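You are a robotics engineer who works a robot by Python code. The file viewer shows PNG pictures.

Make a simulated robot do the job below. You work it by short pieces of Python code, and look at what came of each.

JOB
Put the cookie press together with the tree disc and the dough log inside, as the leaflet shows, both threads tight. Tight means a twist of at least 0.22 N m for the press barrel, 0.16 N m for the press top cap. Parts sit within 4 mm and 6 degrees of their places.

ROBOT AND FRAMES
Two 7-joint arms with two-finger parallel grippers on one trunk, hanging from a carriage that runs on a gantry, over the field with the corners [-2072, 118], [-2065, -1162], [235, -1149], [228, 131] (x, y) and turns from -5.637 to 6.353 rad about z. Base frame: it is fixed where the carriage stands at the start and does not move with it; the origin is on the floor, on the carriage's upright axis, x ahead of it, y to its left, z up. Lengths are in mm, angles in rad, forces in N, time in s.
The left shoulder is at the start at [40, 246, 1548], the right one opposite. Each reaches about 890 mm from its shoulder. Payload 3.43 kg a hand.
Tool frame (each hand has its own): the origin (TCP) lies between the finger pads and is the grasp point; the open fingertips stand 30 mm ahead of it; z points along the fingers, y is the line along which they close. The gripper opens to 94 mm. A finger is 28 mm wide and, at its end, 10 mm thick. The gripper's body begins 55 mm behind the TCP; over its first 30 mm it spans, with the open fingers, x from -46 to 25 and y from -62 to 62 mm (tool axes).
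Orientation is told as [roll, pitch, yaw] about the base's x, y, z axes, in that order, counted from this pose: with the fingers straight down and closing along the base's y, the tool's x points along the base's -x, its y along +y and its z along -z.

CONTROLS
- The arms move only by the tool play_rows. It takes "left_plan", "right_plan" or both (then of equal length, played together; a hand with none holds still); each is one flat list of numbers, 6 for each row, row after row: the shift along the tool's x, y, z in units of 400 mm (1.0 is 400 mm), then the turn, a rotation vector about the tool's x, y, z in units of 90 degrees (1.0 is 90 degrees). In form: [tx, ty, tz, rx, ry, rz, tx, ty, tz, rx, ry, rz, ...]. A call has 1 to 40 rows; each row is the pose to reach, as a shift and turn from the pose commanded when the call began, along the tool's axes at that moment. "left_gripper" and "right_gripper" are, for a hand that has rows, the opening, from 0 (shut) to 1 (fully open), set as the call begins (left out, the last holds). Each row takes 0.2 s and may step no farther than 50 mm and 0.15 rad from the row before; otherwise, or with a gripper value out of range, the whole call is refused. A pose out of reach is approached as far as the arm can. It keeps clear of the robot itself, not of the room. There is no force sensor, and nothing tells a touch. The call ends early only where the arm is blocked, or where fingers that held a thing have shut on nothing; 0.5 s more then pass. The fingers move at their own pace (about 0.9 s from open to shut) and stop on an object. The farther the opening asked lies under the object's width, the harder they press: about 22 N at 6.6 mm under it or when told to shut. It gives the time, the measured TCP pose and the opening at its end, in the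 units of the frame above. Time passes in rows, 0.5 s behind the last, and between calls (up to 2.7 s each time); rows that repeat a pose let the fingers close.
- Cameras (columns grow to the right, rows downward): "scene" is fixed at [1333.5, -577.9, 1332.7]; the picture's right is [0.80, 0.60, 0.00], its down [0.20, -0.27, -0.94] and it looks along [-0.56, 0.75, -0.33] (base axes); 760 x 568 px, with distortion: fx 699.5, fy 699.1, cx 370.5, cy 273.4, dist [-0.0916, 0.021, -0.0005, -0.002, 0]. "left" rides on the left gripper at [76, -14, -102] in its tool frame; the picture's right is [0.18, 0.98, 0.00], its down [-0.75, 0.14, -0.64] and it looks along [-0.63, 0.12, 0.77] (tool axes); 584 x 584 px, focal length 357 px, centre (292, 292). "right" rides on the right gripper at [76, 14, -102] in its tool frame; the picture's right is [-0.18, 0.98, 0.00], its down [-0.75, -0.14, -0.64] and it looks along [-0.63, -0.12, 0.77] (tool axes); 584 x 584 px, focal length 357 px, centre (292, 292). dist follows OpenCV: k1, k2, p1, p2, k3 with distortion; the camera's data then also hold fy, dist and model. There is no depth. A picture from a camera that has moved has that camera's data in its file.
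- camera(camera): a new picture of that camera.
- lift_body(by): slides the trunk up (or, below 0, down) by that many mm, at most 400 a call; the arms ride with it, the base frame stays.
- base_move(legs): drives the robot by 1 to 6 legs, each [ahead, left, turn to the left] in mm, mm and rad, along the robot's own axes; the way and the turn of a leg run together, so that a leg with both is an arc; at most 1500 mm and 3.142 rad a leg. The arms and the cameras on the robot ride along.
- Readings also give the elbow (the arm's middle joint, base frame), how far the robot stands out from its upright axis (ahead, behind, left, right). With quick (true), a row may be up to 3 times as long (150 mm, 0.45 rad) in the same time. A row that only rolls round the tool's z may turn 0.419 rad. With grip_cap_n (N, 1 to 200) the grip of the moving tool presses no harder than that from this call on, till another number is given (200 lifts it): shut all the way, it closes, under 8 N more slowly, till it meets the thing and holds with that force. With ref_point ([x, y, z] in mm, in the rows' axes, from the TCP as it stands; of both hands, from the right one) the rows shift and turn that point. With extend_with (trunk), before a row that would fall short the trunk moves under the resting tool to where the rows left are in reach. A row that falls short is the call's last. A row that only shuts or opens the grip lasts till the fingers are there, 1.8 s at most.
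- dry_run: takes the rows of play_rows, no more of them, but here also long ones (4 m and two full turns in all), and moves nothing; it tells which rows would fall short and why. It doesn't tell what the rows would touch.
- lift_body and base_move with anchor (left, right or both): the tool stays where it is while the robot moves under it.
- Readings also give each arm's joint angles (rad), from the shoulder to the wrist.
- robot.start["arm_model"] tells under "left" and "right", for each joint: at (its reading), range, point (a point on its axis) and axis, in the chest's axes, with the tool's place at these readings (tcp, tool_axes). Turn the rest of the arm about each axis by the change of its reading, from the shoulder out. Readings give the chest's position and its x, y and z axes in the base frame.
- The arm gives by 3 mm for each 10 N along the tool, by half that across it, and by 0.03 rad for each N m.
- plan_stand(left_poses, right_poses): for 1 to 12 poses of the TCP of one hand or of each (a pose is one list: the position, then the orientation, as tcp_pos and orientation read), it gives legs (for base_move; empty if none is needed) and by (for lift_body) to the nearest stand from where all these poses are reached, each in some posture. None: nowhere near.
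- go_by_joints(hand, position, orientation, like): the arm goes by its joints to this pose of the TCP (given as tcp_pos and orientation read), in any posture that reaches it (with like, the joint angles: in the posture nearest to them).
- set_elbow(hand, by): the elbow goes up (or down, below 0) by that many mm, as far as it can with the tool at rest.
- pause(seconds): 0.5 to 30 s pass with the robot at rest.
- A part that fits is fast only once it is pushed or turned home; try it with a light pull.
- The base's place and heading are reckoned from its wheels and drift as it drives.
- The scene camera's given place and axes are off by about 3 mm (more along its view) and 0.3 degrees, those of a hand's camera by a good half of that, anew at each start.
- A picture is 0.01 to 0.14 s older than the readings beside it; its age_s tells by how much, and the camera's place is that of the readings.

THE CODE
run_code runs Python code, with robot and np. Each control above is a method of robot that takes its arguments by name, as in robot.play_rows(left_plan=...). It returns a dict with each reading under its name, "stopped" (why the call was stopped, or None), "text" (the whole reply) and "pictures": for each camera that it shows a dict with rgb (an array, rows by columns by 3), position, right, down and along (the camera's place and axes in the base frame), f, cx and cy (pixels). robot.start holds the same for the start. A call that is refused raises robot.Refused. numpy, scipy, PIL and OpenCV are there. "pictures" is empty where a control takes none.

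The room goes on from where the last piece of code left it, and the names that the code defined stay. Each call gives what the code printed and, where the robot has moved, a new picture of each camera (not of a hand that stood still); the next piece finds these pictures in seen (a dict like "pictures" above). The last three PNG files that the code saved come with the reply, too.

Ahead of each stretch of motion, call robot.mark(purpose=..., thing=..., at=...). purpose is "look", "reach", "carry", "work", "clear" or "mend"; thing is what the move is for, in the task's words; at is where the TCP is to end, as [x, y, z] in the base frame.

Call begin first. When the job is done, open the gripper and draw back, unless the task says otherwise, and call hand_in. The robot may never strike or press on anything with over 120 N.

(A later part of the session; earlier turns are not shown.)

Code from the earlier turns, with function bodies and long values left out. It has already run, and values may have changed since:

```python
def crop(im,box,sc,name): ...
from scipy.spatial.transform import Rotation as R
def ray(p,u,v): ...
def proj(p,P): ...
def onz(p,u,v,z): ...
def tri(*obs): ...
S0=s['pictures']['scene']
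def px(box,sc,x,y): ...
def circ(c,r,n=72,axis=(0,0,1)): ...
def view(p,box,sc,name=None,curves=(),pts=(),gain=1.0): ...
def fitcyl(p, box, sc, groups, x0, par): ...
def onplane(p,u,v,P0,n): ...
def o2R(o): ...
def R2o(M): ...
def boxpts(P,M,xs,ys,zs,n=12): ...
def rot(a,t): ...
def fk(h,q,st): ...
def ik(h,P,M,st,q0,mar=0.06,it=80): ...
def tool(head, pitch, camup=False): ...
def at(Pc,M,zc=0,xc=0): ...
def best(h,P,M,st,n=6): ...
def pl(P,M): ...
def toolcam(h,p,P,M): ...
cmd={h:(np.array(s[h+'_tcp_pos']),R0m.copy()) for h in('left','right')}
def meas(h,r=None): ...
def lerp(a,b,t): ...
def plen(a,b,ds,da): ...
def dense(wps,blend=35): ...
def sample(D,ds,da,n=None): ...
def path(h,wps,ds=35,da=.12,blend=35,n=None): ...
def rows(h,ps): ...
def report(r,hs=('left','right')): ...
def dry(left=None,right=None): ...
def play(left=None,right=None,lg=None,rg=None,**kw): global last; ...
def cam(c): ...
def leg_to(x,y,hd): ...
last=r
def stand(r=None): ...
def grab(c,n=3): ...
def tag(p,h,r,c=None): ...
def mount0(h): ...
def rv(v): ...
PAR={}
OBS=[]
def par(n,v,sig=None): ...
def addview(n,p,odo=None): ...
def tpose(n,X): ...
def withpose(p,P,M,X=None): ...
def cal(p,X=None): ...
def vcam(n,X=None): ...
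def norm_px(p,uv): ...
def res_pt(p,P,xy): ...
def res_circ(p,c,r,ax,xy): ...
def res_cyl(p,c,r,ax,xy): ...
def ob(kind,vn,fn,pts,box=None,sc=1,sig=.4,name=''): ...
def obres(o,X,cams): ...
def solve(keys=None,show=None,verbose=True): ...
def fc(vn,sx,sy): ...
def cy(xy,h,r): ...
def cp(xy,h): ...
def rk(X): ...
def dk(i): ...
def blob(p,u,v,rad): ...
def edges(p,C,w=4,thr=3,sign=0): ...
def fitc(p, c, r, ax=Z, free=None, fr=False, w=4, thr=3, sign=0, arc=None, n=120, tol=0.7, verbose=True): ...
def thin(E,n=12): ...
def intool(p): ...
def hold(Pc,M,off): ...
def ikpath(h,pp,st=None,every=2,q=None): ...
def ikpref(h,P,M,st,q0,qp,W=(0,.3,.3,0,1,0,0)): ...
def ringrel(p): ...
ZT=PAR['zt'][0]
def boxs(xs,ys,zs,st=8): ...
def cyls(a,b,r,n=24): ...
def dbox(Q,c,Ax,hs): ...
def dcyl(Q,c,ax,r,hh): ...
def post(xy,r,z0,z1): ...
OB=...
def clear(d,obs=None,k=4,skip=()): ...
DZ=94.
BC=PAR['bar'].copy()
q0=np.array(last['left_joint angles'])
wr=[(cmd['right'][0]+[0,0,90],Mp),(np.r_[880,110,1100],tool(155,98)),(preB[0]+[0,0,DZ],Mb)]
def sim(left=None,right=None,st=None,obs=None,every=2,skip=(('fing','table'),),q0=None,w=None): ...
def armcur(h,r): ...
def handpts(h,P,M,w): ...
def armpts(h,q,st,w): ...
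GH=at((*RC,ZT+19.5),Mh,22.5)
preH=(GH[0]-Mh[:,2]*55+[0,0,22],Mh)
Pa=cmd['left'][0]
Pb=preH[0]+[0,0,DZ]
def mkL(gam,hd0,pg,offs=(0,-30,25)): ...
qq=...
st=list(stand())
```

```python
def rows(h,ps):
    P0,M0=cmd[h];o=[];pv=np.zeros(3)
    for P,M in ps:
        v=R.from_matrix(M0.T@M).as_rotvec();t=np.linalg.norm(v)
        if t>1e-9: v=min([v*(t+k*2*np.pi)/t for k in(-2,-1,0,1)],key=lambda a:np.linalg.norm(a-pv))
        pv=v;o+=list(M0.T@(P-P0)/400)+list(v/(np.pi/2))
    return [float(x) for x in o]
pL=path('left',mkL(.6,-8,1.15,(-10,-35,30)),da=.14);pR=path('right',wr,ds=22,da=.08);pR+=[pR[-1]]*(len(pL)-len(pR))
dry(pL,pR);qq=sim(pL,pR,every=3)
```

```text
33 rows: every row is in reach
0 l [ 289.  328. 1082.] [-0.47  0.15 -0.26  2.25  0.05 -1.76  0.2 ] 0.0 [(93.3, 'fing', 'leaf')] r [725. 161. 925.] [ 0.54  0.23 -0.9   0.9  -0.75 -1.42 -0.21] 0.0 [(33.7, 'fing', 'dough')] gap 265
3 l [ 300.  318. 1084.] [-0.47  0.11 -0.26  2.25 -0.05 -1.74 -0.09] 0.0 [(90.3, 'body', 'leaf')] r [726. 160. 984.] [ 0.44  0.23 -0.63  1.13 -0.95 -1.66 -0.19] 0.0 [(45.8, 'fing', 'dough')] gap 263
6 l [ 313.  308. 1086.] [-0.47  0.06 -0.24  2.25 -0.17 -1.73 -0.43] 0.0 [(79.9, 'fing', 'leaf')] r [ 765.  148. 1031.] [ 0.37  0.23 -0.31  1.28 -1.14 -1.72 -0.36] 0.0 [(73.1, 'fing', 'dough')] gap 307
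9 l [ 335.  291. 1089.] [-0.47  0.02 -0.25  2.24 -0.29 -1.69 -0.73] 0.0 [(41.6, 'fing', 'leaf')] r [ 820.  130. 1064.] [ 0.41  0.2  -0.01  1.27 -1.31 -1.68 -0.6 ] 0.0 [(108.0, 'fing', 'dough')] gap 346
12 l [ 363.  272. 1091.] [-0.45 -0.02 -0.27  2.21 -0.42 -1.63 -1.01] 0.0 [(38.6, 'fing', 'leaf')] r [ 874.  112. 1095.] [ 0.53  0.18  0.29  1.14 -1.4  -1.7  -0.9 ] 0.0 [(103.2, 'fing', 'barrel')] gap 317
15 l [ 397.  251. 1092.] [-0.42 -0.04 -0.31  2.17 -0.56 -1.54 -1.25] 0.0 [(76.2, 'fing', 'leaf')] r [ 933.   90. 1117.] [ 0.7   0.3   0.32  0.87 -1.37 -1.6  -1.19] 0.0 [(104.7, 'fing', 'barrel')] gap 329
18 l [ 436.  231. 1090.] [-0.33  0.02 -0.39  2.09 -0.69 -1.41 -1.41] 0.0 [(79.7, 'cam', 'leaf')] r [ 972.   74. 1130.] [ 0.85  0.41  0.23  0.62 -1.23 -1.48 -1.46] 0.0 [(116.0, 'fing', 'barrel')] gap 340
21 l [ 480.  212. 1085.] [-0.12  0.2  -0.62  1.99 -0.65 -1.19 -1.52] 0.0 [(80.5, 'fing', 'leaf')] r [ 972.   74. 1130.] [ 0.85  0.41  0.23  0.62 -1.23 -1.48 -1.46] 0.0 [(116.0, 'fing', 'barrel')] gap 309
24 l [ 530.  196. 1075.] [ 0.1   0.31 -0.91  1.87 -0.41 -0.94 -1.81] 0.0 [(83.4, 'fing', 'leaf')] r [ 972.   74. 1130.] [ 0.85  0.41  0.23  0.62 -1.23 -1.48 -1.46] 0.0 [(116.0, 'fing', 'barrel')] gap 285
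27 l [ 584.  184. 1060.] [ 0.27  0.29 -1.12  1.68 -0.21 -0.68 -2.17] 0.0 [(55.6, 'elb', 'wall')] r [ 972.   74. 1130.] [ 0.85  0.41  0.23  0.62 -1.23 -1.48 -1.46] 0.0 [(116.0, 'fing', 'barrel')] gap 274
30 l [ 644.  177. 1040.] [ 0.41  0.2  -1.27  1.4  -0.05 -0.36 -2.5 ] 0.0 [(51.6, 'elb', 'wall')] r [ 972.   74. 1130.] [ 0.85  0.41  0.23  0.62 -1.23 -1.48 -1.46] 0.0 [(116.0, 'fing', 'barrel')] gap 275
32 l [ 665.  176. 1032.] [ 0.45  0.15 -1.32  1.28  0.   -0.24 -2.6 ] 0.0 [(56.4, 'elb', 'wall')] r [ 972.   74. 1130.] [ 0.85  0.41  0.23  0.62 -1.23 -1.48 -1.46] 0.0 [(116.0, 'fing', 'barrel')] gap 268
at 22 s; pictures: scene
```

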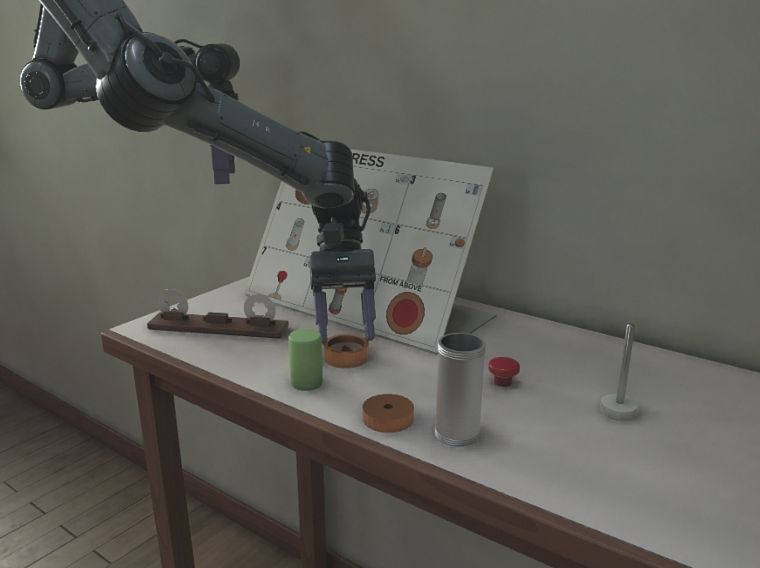

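```python
robot.mark(purpose='reach',thing='press barrel (right hand) and bottom ring (left hand)',at=[float(BC[0]),float(BC[1]),992.])
play(pL[:22],pR[:22],lg=80,rg=72)
q=np.array(last['left_joint angles']);ym=0
for P,M in pL[22:]:
    q,e=ik('left',P,M,stand(),q);ym=max(ym,fk('left',q,stand())[2][3][1])
print(q,ym);assert ym<385
play(pL[22:])
```

```text
t 26.7 stopped None chest [219.2, 15.2, 1549.6]
left [ 479.7  212.1 1082.8] err [-0.8  0.1 -1.8] [-0.001  0.001 -0.006] grip 79.9 q [-0.126, 0.197, -0.616, 1.993, -0.654, -1.187, -1.524] elbow [40.5, 248.0, 1211.2]
right [ 970.9   74.3 1129.5] err [-0.9  0.  -0.5] [-0.004 -0.004 -0.003] grip 72.6 q [0.796, 0.361, 0.325, 0.716, -1.141, -1.567, -1.569] elbow [684.0, -72.4, 1351.3]
[ 0.45  0.15 -1.32  1.28  0.   -0.24 -2.6 ] 350.30119135017003
t 29.3 stopped None chest [219.2, 15.2, 1548.9]
left [ 664.6  175.5 1030.7] err [-0.1 -0.3 -1.2] [ 0.003 -0.001  0.004] grip 79.9 q [0.45, 0.15, -1.319, 1.285, 0.003, -0.244, -2.602] elbow [186.3, 346.3, 1246.2]
at 29 s; pictures: scene, right, left
```

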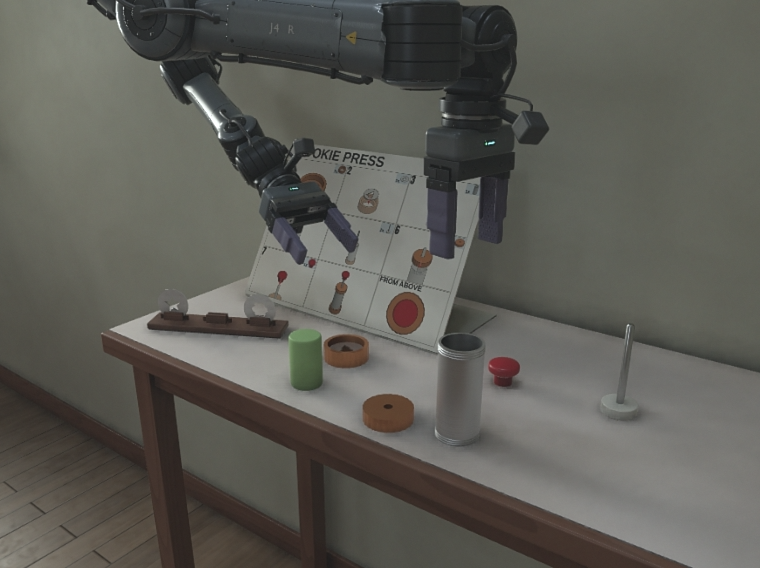

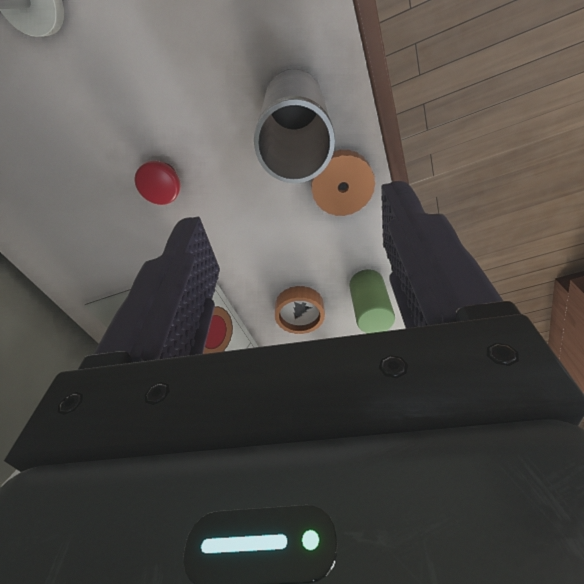

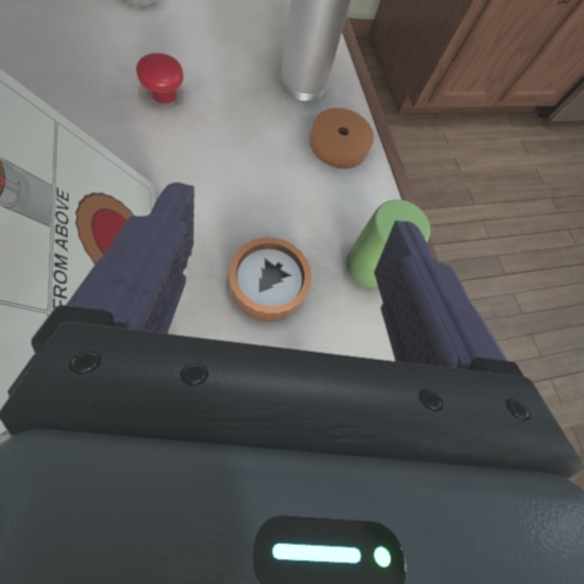

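```python
R10=grab('right');L10=grab('left');S10=grab('scene');r10=last;addview('R10',R10);addview('L10',L10)
def lift(by,anchor=None):
    global last
    z0=last['chest position'][2];kw=dict(anchor=anchor) if anchor else {}
    r=robot.lift_body(by=float(by),**kw);last=r;dz=r['chest position'][2]-z0
    for h in cmd:
        if anchor not in(h,'both'): cmd[h]=(cmd[h][0]+[0,0,dz],cmd[h][1])
    print('dz',dz,r.get('cut short'));report(r)
    if r['stopped'] or r.get('cut short'): print(r['text']);raise RuntimeError('stopped')
lift(-DZ)
R11=grab('right');L11=grab('left');S11=grab('scene');addview('R11',R11);addview('L11',L11)
def cc(*a): return circ(*cy(*a)(PAR)[:2])
def allc(): return [cc('ring','ring_h','ring_ri'),cc('dough','dough_h','dough_r'),cc('cap','cap_h','cap_r'),cc('cap','cap_h','cap_rh'),cc('bar','bar_h','bar_ri'),cc('bar','bar_h','bar_ro'),cc('bar',0,'bar_ro'),cc('knob',24,23),cc('knob',0,'knob_rs'),cc('plu','plu_h','plu_r')]
view(cal(R11),(100,60,440,340),4,'a.png',allc(),gain=1.5)
view(cal(L11),(100,0,460,320),4,'b.png',allc(),gain=1.3)
view(cal(L10),(110,0,450,330),4,'c.png',allc(),gain=1.3)
```

```text
dz -95.20000000000005 None
t 31.0 stopped None chest [221.5, 15.8, 1453.7]
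left [665.7 176.5 937.7] err [1.  0.7 1. ] [ 0.002 -0.     0.004] grip 79.9 q [0.44, 0.147, -1.304, 1.281, -0.003, -0.244, -2.615] elbow [182.4, 341.6, 1152.3]
right [ 972.    75.1 1037. ] err [0.2 0.8 2.2] [-0.004 -0.004 -0.003] grip 72.6 q [0.794, 0.358, 0.332, 0.721, -1.136, -1.574, -1.576] elbow [682.4, -73.5, 1257.0]
at 31 s; pictures: scene, right, left, a.png, b.png, c.png
```

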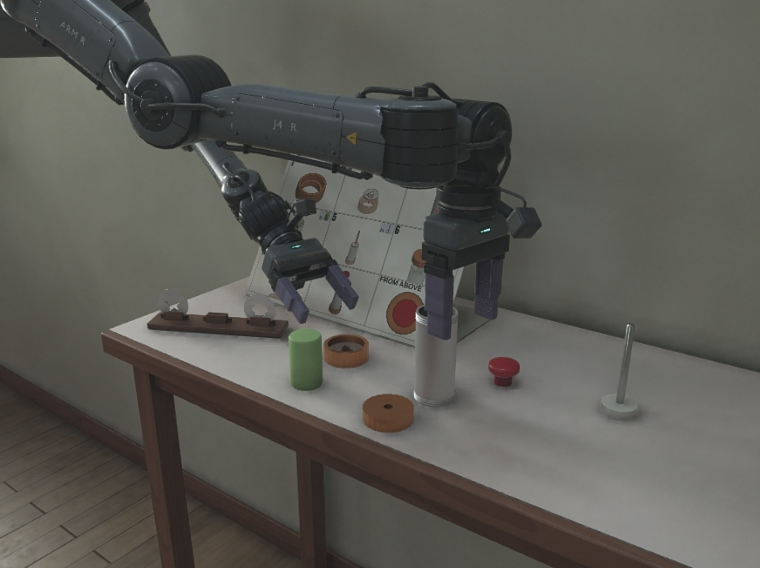

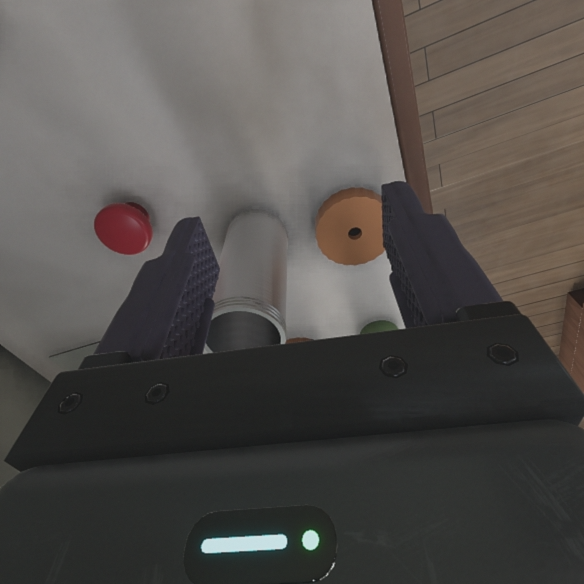

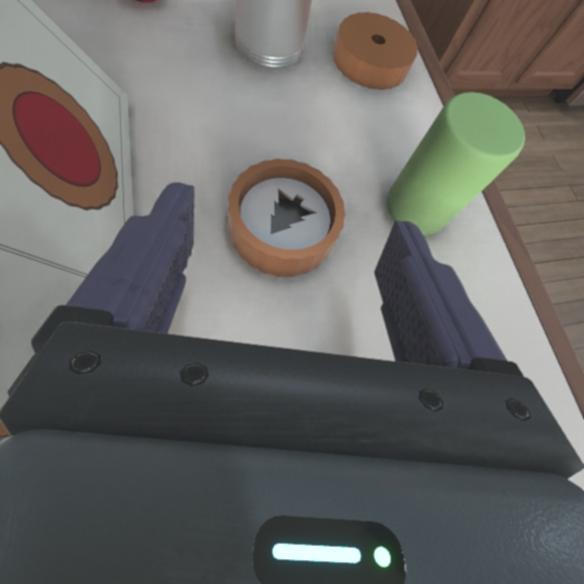

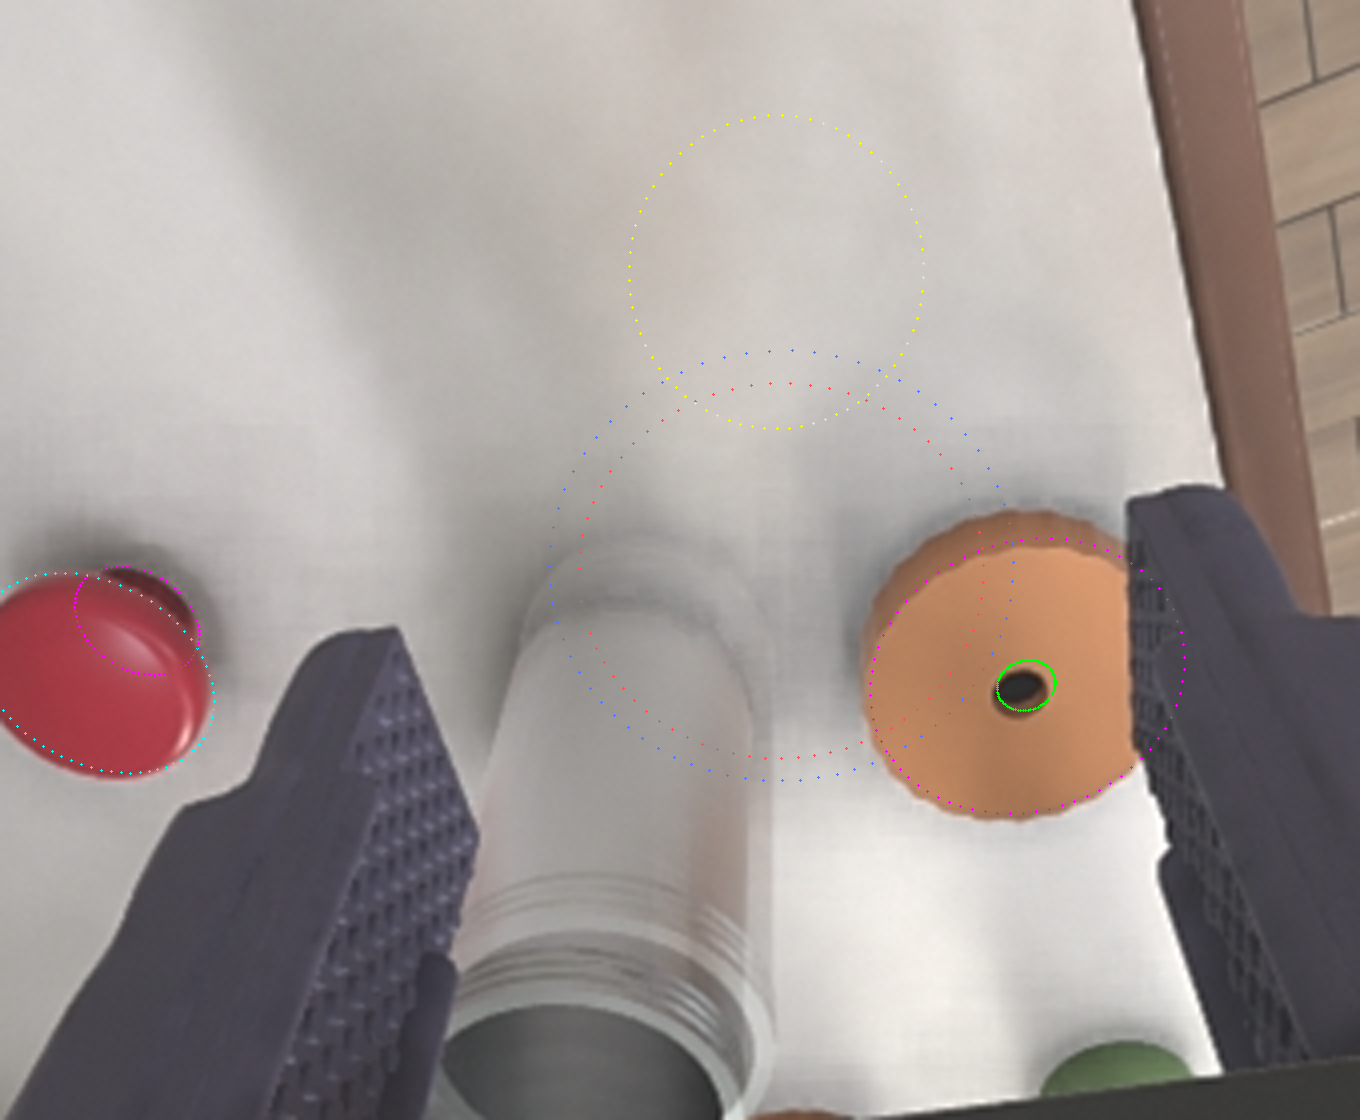

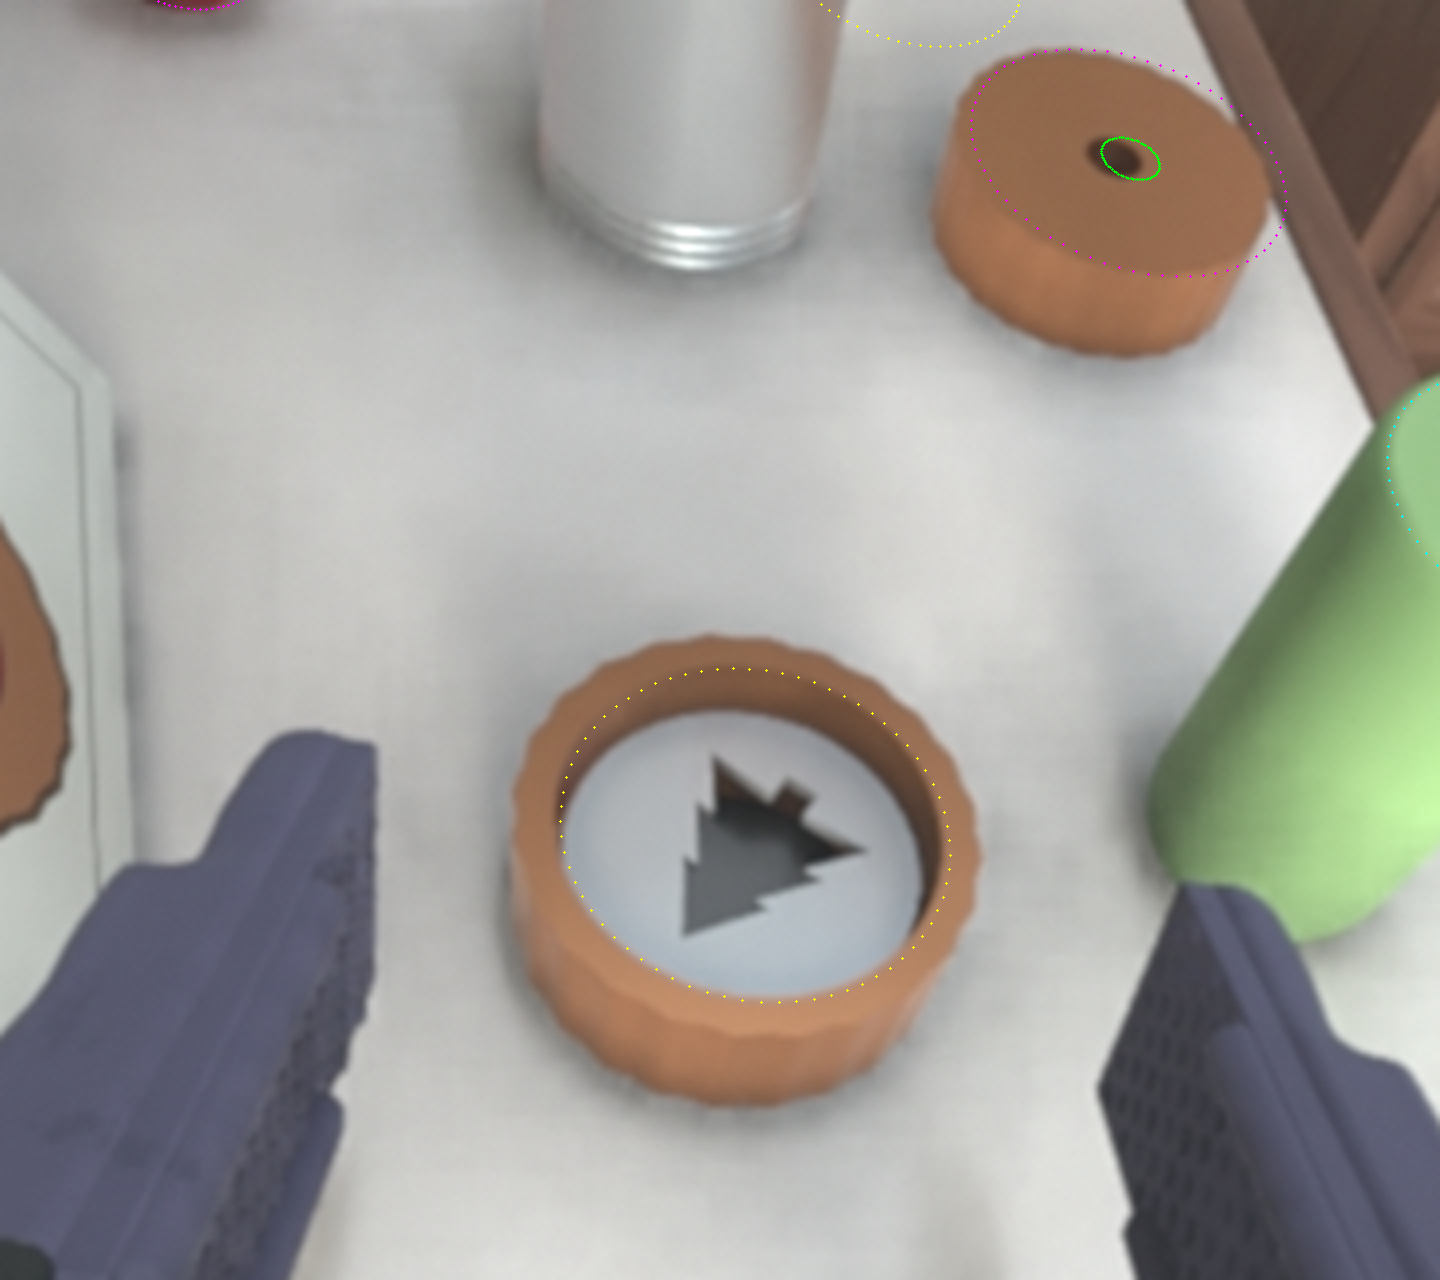

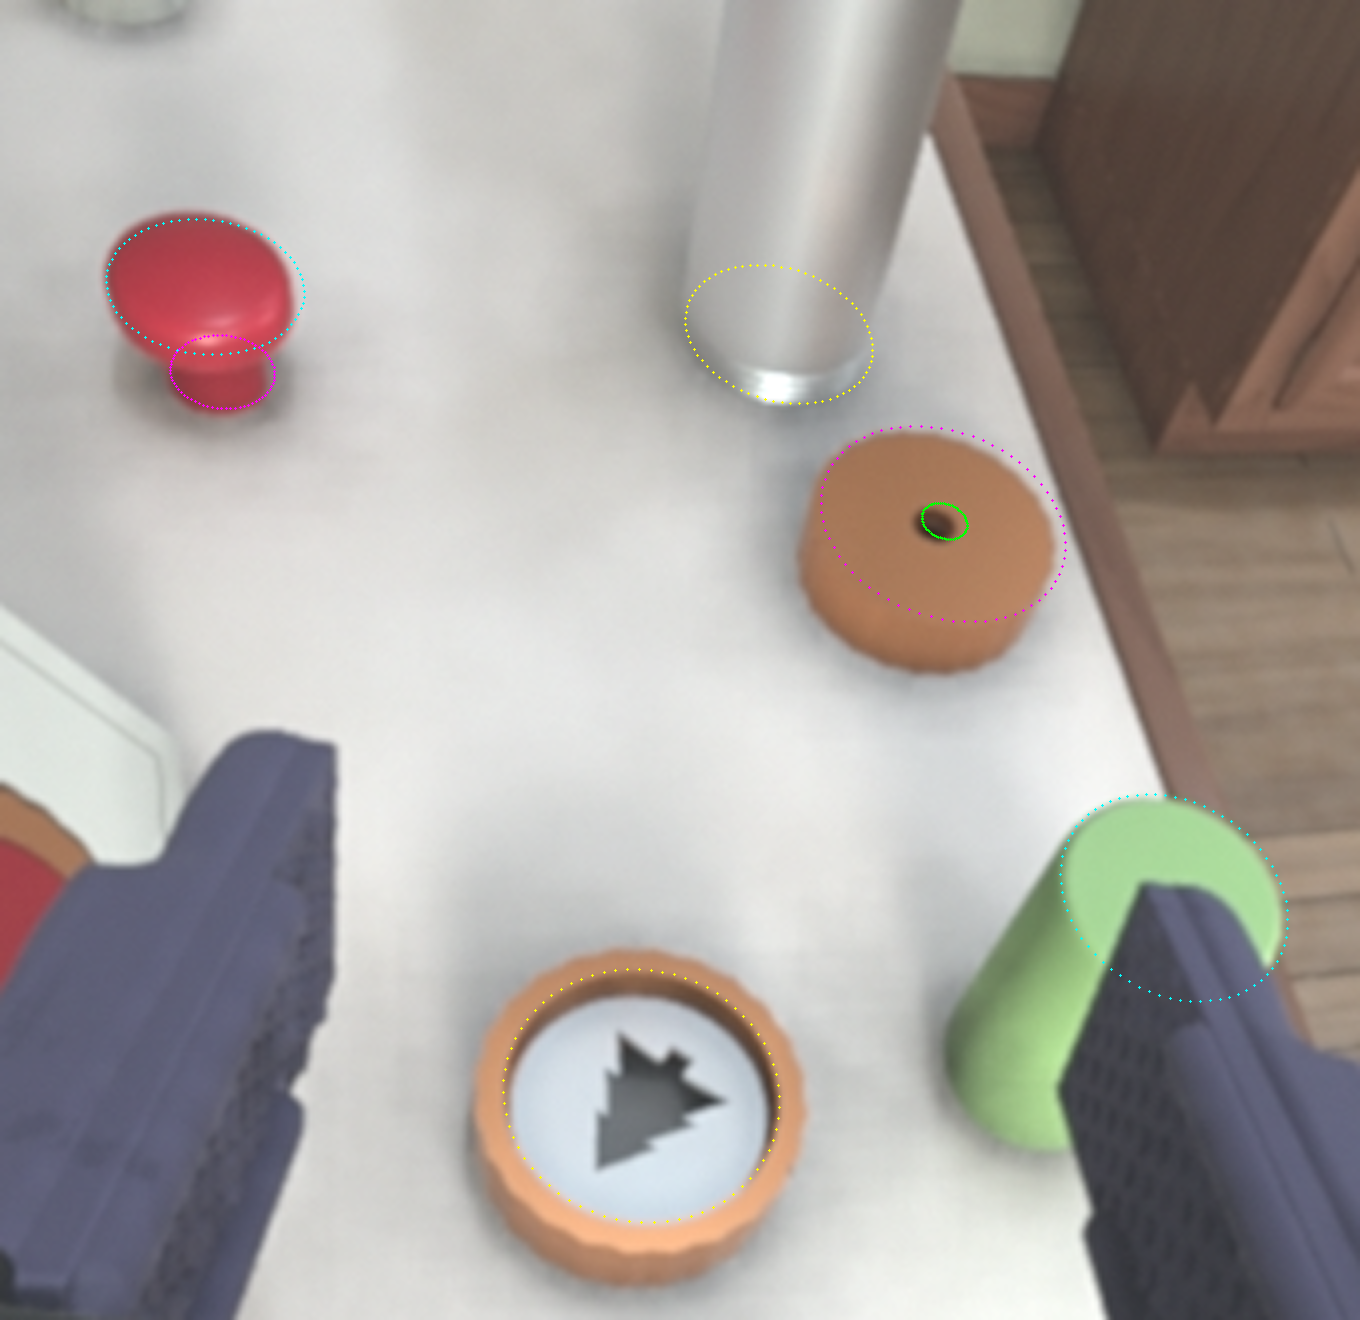

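```python
a=cam('right');b_=cam('right');print(a['age_s'],b_['age_s'],np.abs(a['rgb'].astype(float)-b_['rgb'])[200:350,200:300].mean(),np.abs(a['rgb'].astype(float)-seen['right']['rgb'])[200:350,200:300].mean())
R11=grab('right');L11=grab('left');S11=grab('scene');addview('R11',R11);addview('L11',L11);addview('S11',S11)
bp=onz(cal(S11),434,405,ZT);dd=bp-S0['position'];dd[2]=0;bp=bp+27*dd/np.linalg.norm(dd);print(bp)
par('bar2',bp[:2])
cs=[cc('bar2','bar_h','bar_ri'),cc('bar2','bar_h','bar_ro'),cc('bar2',0,'bar_ro')]
view(cal(R11),(170,170,400,360),6,'a.png',cs,gain=1.5)
view(cal(S11),(350,280,530,440),7,'b.png',cs,gain=1.5)
view(cal(R10),(120,50,410,345),4,'c.png',allc(),gain=1.4)
```

```text
0.028 0.028 7.0553333333333335 7.023288888888889
[898.99 138.73 860.  ]
at 31 s; pictures: a.png, b.png, c.png
```

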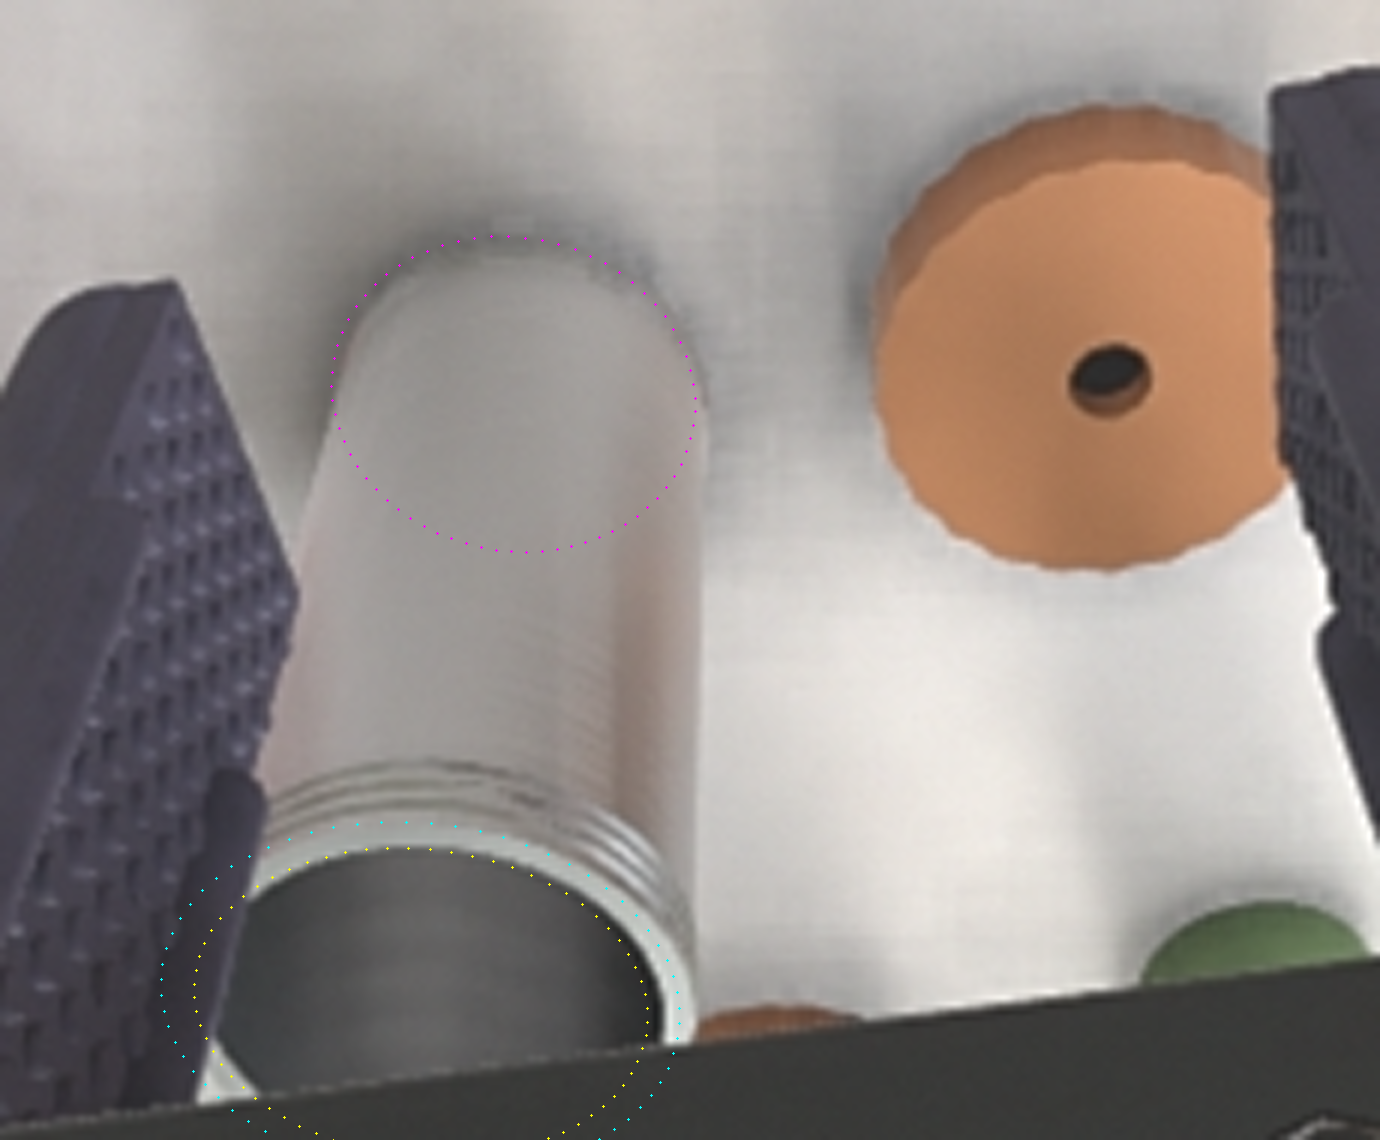

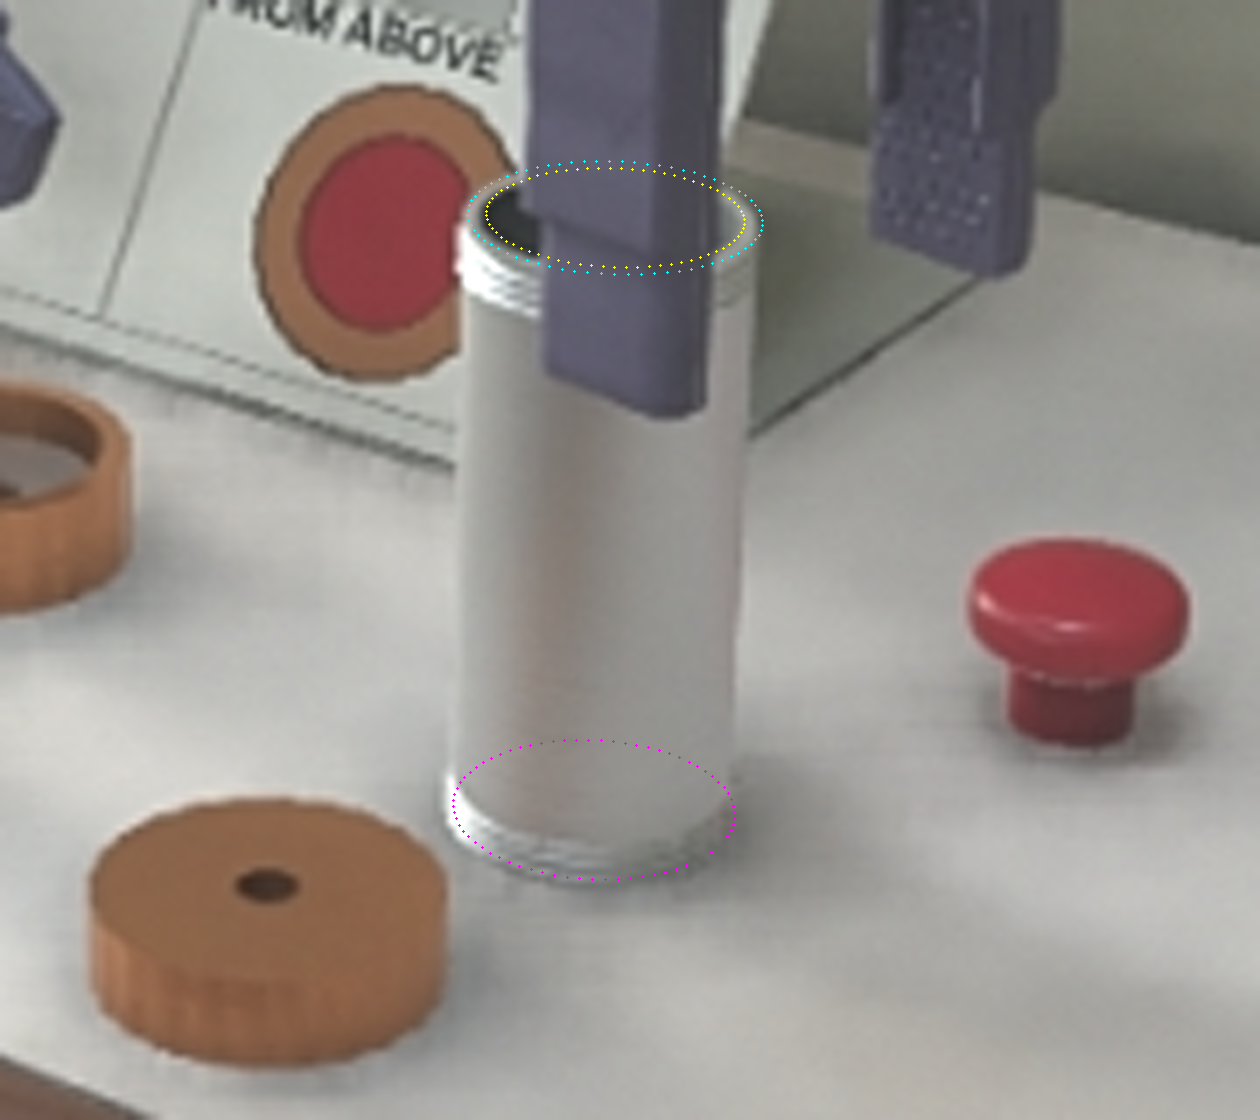

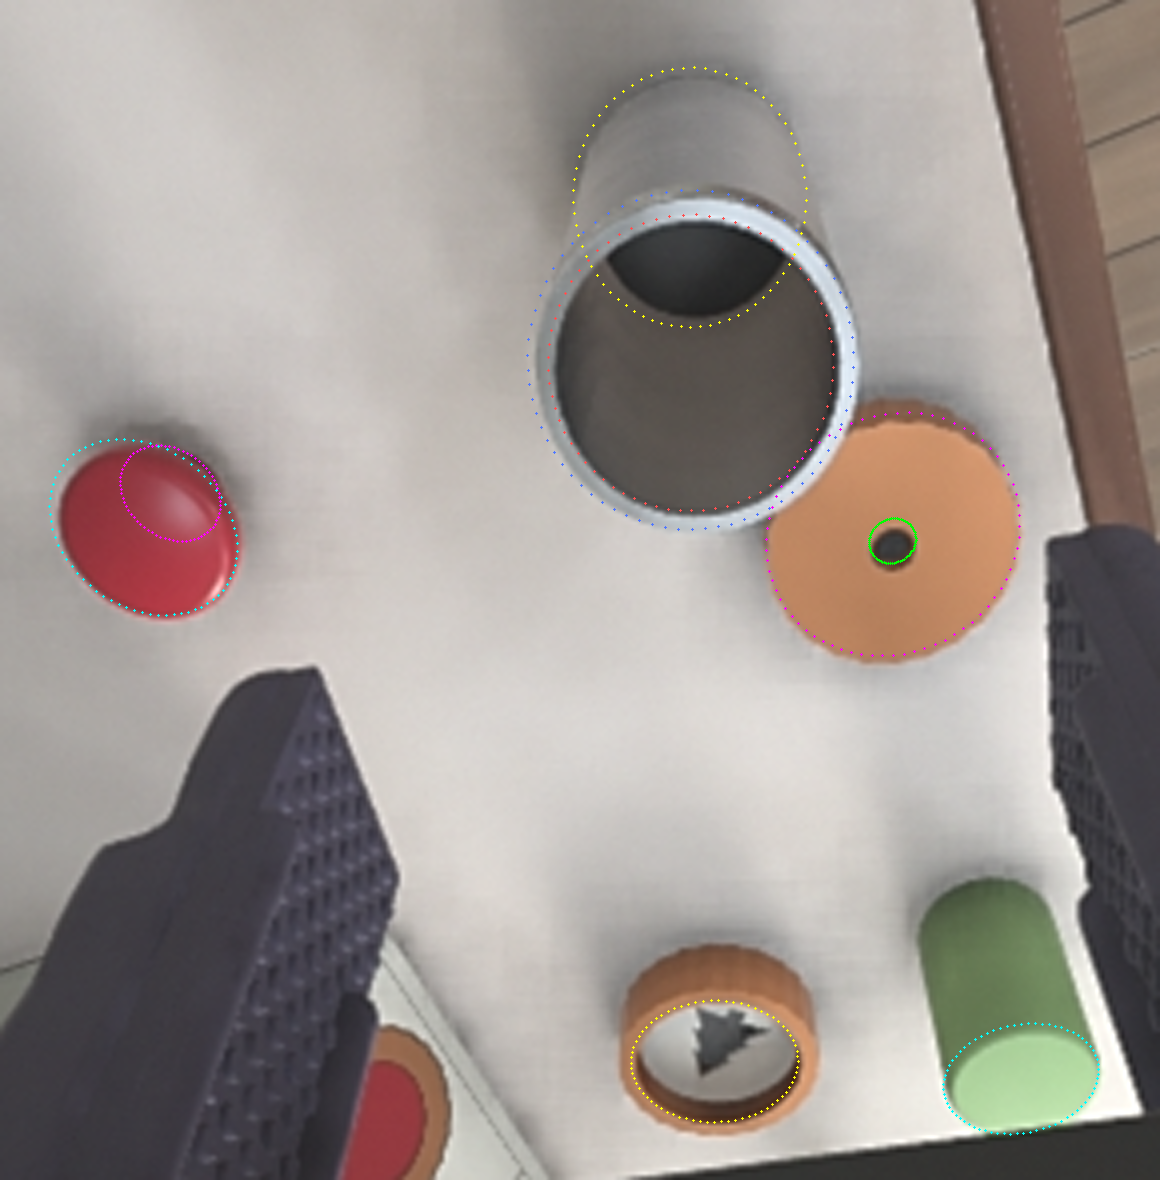

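```python
def auto(vn,xy,h,r,n=10,sig=.4,**kw):
    c0,r0,_=cy(xy,h,r)(PAR);print(vn,xy,h,end=' ')
    c,r_,E=fitc(vcam(vn),c0,r0,**kw);ob('c',vn,cy(xy,h,r),thin(E,n),sig=sig,name=xy);return c
auto('R10','bar','bar_h','bar_ri',sign=1,w=3,fr=True)
auto('R10','cap','cap_h','cap_rh',6,sign=(1,0,0),w=3,n_=None) if False else None
auto('R10','cap','cap_h','cap_r',sig=.6,arc=(130,260),w=3)
auto('R10','ring','ring_h','ring_ro',6,sig=.6,arc=(90,250),w=3,sign=(0,0,1))
auto('R11','bar2','bar_h','bar_ri',sign=1,w=5,arc=(-115,10))
auto('R11','cap','cap_h','cap_r',sig=.6,arc=(90,215),w=3)
auto('R11','cap',0,'cap_r',6,sig=.6,arc=(-30,60),w=3)
for vn in('L10','L11'):
    auto(vn,'ring','ring_h','ring_ro',12,sig=.7,arc=(-100,65),w=3,sign=(0,0,1))
    auto(vn,'ring','ring_h','ring_ri',6,arc=(110,225),w=3,sign=(0,0,-1))
    auto(vn,'ring',0,'ring_ro',6,sig=.7,arc=(115,215),w=3,sign=(0,0,1))
    auto(vn,'cap','cap_h','cap_r',6,sig=.6,arc=(-105,50),w=5,sign=(0,0,1))
    auto(vn,'cap',0,'cap_r',6,sig=.6,arc=(80,230),w=5,sign=(0,0,1))
ob('p','L11',fc('L11',1,-1),(377,745),(100,0),4,.6);ob('p','L11',fc('L11',1,1),(1181,882),(100,0),4,.5);ob('p','L11',fc('L11',-1,1),(1096,1087),(100,0),4,.6)
ob('c','S11',cy('bar2',0,'bar_ro'),[(445,795),(590,880),(500,858)],(350,280),7,.5,name='bar2')
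ob('c','S11',cy('bar2','bar_h','bar_ro'),[(460,218),(757,222)],(350,280),7,.5,name='bar2')
ob('c','R11',cy('cap','cap_h','cap_rh'),[(1069,385),(1153,378),(1114,343),(1108,419)],(170,170),6,name='caph')
solve(show=['ring','ring_h','ring_ri','ring_ro','zt','dough','bar2','bar_h','bar_ri','bar_ro','cap','cap_h','cap_r','cap_rh','mright','mleft','S','vL10','vL11','vR10','vR11'])
```

```text
R10 bar bar_h circle [970.56  73.59 984.49] 23.96 inliers 120 / 120 rms 0.07
R10 cap cap_h circle [881.14  52.26 877.92] 32.6 inliers 120 / 120 rms 0.16
R10 ring ring_h circle [734.67 158.82 883.86] 33.83 inliers 68 / 107 rms 0.31
R11 bar2 bar_h circle [898.57 137.16 984.49] 23.85 inliers 120 / 120 rms 0.12
R11 cap cap_h circle [881.78  53.46 877.92] 32.6 inliers 120 / 120 rms 0.21
R11 cap 0 circle [881.93  53.4  860.  ] 32.6 inliers 120 / 120 rms 0.23
L10 ring ring_h circle [729.27 157.16 883.86] 33.83 inliers 116 / 120 rms 0.27
L10 ring ring_h circle [729.92 157.   883.86] 28.02 inliers 113 / 120 rms 0.1
L10 ring 0 circle [730.02 156.69 860.  ] 33.83 inliers 120 / 120 rms 0.15
L10 cap cap_h circle [881.38  55.1  877.92] 32.6 inliers 120 / 120 rms 0.14
L10 cap 0 circle [882.37  54.62 860.  ] 32.6 inliers 120 / 120 rms 0.16
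L11 ring ring_h circle [730.63 157.93 883.86] 33.83 inliers 113 / 120 rms 0.31
L11 ring ring_h circle [731.17 157.8  883.86] 28.02 inliers 114 / 120 rms 0.09
L11 ring 0 circle [731.34 157.59 860.  ] 33.83 inliers 120 / 120 rms 0.27
L11 cap cap_h circle [882.88  55.4  877.92] 32.6 inliers 89 / 92 rms 0.16
L11 cap 0 circle [883.67  55.17 860.  ] 32.6 inliers 120 / 120 rms 0.18
S [-2.4994 -1.9462  0.226  -0.0005 -0.0005  0.004 ] +- [1.22 1.66 1.71]
mleft [ 0.6859 -0.6785 -0.515  -0.0074  0.0008  0.0038] +- [0.41 0.36 0.49]
mright [ 0.0518 -0.8919 -0.7553  0.     -0.0011 -0.0026] +- [0.3  0.23 0.36]
zt [860.83] +- [0.43]
ring [730.32 156.88] +- [0.23 0.22]
ring_h [23.43] +- [0.27]
ring_ri [27.92] +- [0.08]
ring_ro [33.68] +- [0.1]
dough [736.95  60.6 ] +- [0.29 0.35]
cap [881.89  52.63] +- [0.36 0.34]
cap_h [17.49] +- [0.28]
cap_r [32.7] +- [0.13]
cap_rh [5.94] +- [0.16]
bar_h [124.15] +- [0.39]
bar_ri [23.95] +- [0.1]
bar_ro [27.16] +- [0.24]
vR10 [0.3317 0.4123 0.3681 0.0009 0.0009 0.0019] +- [0.39 0.38 0.45]
vL10 [ 0.2352  0.239   0.4066  0.0001 -0.0004 -0.0008] +- [0.35 0.35 0.42]
vR11 [-0.1108 -0.3203  0.2013 -0.0001 -0.0003  0.0005] +- [0.39 0.35 0.43]
vL11 [-0.7418 -0.5412 -0.0987 -0.0003  0.0002 -0.0007] +- [0.31 0.28 0.38]
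bar2 [898.28 136.64] +- [0.49 0.42]
rms> [('R10', 'ring', 1.9)]
at 31 s; pictures: none, as the robot has not moved
```

```python
OBS[:]=[o for o in OBS if not(o[1]=='R10' and o[5]=='ring')]
solve(show=['ring','ring_h','zt','bar2','bar_h','cap','mright','mleft'])
for h in cmd: cmd[h]=(cmd[h][0]+[0.5,0.5,2.0],cmd[h][1])
RC=PAR['ring'].copy();ZT=PAR['zt'][0];BC=PAR['bar2'].copy();OB.pop('barrel',None)
for dep,y0 in((8,180),(-20,180),(-30,180)):
    zb=ZT+124+dep
    W=[(np.r_[BC,ZT+170],tool(y0,90)),(np.r_[BC,zb],tool(y0,90)),(np.r_[BC,zb+45],tool(y0,90)),(np.r_[RC,zb+45],tool(y0+15,90)),(np.r_[RC,zb+18],tool(y0+15,90))]
    pp=W+[(np.r_[RC,zb+17],tool(y,90)) for y in np.arange(y0,-125,-15)]
    dry(right=pp)
    q=np.array(last['right_joint angles'])
    for i,(a,b) in enumerate(zip([cmd['right']]+pp,pp)):
        for t in np.linspace(0,1,6)[1:]: q,e=ik('right',*lerp(a,b,t),stand(),q)
        if i<5 or i%3==0: print(i+1,q,round(e,3),fk('right',q,stand())[2][3])
```

```text
mleft [ 0.6966 -0.4716 -0.3954 -0.0056  0.0003  0.003 ] +- [0.41 0.37 0.49]
mright [-0.4179 -0.6469 -0.7448  0.0009  0.0015 -0.0008] +- [0.3  0.23 0.37]
zt [860.41] +- [0.44]
ring [730.34 156.82] +- [0.23 0.22]
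ring_h [23.74] +- [0.27]
cap [882.43  52.83] +- [0.37 0.36]
bar_h [124.15] +- [0.39]
bar2 [898.61 136.71] +- [0.49 0.42]
rms> [('Ra', '', 1.53), ('S', 'f', 0.96)]
26 rows: right hand would fall short: row 14, 15, 16, 17, 18, 19, 20, 21, 22, 23, 24, 25 (row 14: the arm would meet the robot's body; short by 0.0 mm and 0.122 rad; another posture of the arm reaches the last pose; with extend_with the robot looks for a place from which the rows are in reach)
1 [ 0.72  0.13  0.5   0.91 -1.41 -1.81 -1.46] 0.0 [ 634.72  -20.86 1221.72]
2 [ 0.67  0.23  0.25  0.86 -1.24 -1.56 -1.5 ] 0.0 [ 642.47  -49.53 1216.25]
3 [ 0.73  0.1   0.55  0.93 -1.41 -1.86 -1.49] 0.0 [ 630.71  -13.86 1221.68]
4 [ 0.16 -0.05  0.05  1.78 -0.16 -1.95 -2.56] 0.001 [ 468.46  -70.9  1124.7 ]
5 [ 0.14 -0.04  0.04  1.73 -0.16 -1.88 -2.55] 0.0 [ 465.67  -77.39 1122.97]
7 [ 0.14  0.01 -0.04  1.73  0.04 -1.87 -2.14] 0.0 [ 474.59  -88.37 1122.53]
10 [ 0.15  0.08 -0.15  1.72  0.34 -1.88 -1.54] 0.0 [ 491.78 -100.95 1124.28]
13 [ 0.19  0.15 -0.27  1.7   0.63 -1.9  -0.93] 0.0 [ 512.81 -109.17 1128.93]
16 [ 0.24  0.22 -0.4   1.66  0.9  -1.94 -0.31] 0.0 [ 536.63 -113.61 1136.59]
19 [ 0.25  0.22 -0.41  1.66  0.93 -1.95  0.46] 0.001 [ 539.34 -113.89 1137.61]
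22 [ 0.25  0.22 -0.41  1.66  0.93 -1.95  1.25] 0.001 [ 539.34 -113.89 1137.61]
25 [ 0.25  0.22 -0.41  1.66  0.93 -1.95  2.03] 0.001 [ 539.34 -113.89 1137.61]
26 rows: right hand would fall short: row 15, 16, 17, 18, 19, 20, 21, 22, 23, 24, 25, 26 (row 15: the arm would meet the robot's body; short by 0.0 mm and 0.209 rad; another posture of the arm reaches the last pose; with extend_with the robot looks for a place from which the rows are in reach)
1 [ 0.72  0.13  0.5   0.91 -1.41 -1.81 -1.46] 0.0 [ 634.72  -20.86 1221.72]
2 [ 0.66  0.27  0.13  0.81 -1.12 -1.42 -1.56] 0.0 [ 645.59  -60.57 1215.29]
3 [ 0.7   0.2   0.34  0.87 -1.34 -1.65 -1.45] 0.0 [ 641.99  -39.52 1219.85]
4 [ 0.24 -0.23  0.37  1.66 -0.93 -1.95 -2.09] 0.0 [ 449.18  -18.8  1137.53]
5 [ 0.21 -0.18  0.32  1.59 -0.94 -1.86 -2.04] 0.0 [ 457.1   -35.91 1132.4 ]
7 [ 0.18 -0.14  0.24  1.62 -0.74 -1.83 -1.64] 0.0 [ 456.82  -51.22 1127.8 ]
10 [ 0.14 -0.08  0.13  1.66 -0.42 -1.81 -1.06] 0.0 [ 459.04  -70.54 1123.42]
13 [ 0.13 -0.02  0.01  1.67 -0.1  -1.8  -0.49] 0.0 [ 466.1   -85.95 1121.53]
16 [ 0.13  0.04 -0.1   1.67  0.22 -1.8   0.09] 0.0 [ 478.17  -96.82 1121.97]
19 [ 0.16  0.09 -0.21  1.64  0.54 -1.81  0.67] 0.0 [ 494.84 -102.9  1124.77]
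22 [ 0.2   0.15 -0.33  1.6   0.85 -1.84  1.25] 0.0 [ 515.42 -104.65 1130.19]
25 [ 0.27  0.2  -0.45  1.55  1.14 -1.9   1.85] 0.0 [ 538.99 -103.53 1138.5 ]
26 rows: right hand would fall short: row 19, 20, 21, 22, 23, 24, 25, 26 (row 19: joint 5, 7 at its end (1 is at the shoulder); short by 2.0 mm and 0.157 rad; another posture of the arm reaches the last pose; with extend_with the robot looks for a place from which the rows are in reach)
1 [ 0.72  0.13  0.5   0.91 -1.41 -1.81 -1.46] 0.0 [ 634.72  -20.86 1221.72]
2 [ 0.66  0.28  0.09  0.79 -1.07 -1.38 -1.59] 0.0 [ 646.58  -62.81 1215.51]
3 [ 0.69  0.22  0.28  0.86 -1.29 -1.59 -1.47] 0.0 [ 643.41  -46.14 1218.47]
4 [ 0.26 -0.25  0.42  1.61 -1.08 -1.95 -1.98] 0.0 [ 452.03  -11.06 1140.92]
5 [ 0.24 -0.18  0.37  1.54 -1.1  -1.85 -1.91] 0.001 [ 462.86  -30.86 1134.87]
7 [ 0.2  -0.14  0.28  1.57 -0.89 -1.82 -1.52] 0.0 [ 460.75  -46.43 1129.66]
10 [ 0.15 -0.09  0.17  1.62 -0.57 -1.79 -0.95] 0.0 [ 459.37  -66.   1124.45]
13 [ 0.13 -0.04  0.06  1.64 -0.24 -1.77 -0.39] 0.0 [ 462.67  -81.82 1121.73]
16 [ 0.12  0.01 -0.05  1.65  0.09 -1.77  0.17] 0.0 [ 471.18  -93.22 1121.23]
19 [ 0.14  0.06 -0.16  1.63  0.42 -1.78  0.74] 0.0 [ 484.67  -99.71 1122.88]
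22 [ 0.18  0.11 -0.27  1.6   0.74 -1.8   1.3 ] 0.0 [ 502.5  -101.38 1126.87]
25 [ 0.24  0.16 -0.39  1.54  1.06 -1.84  1.88] 0.0 [ 523.99  -99.3  1133.57]
at 31 s; pictures: scene
```

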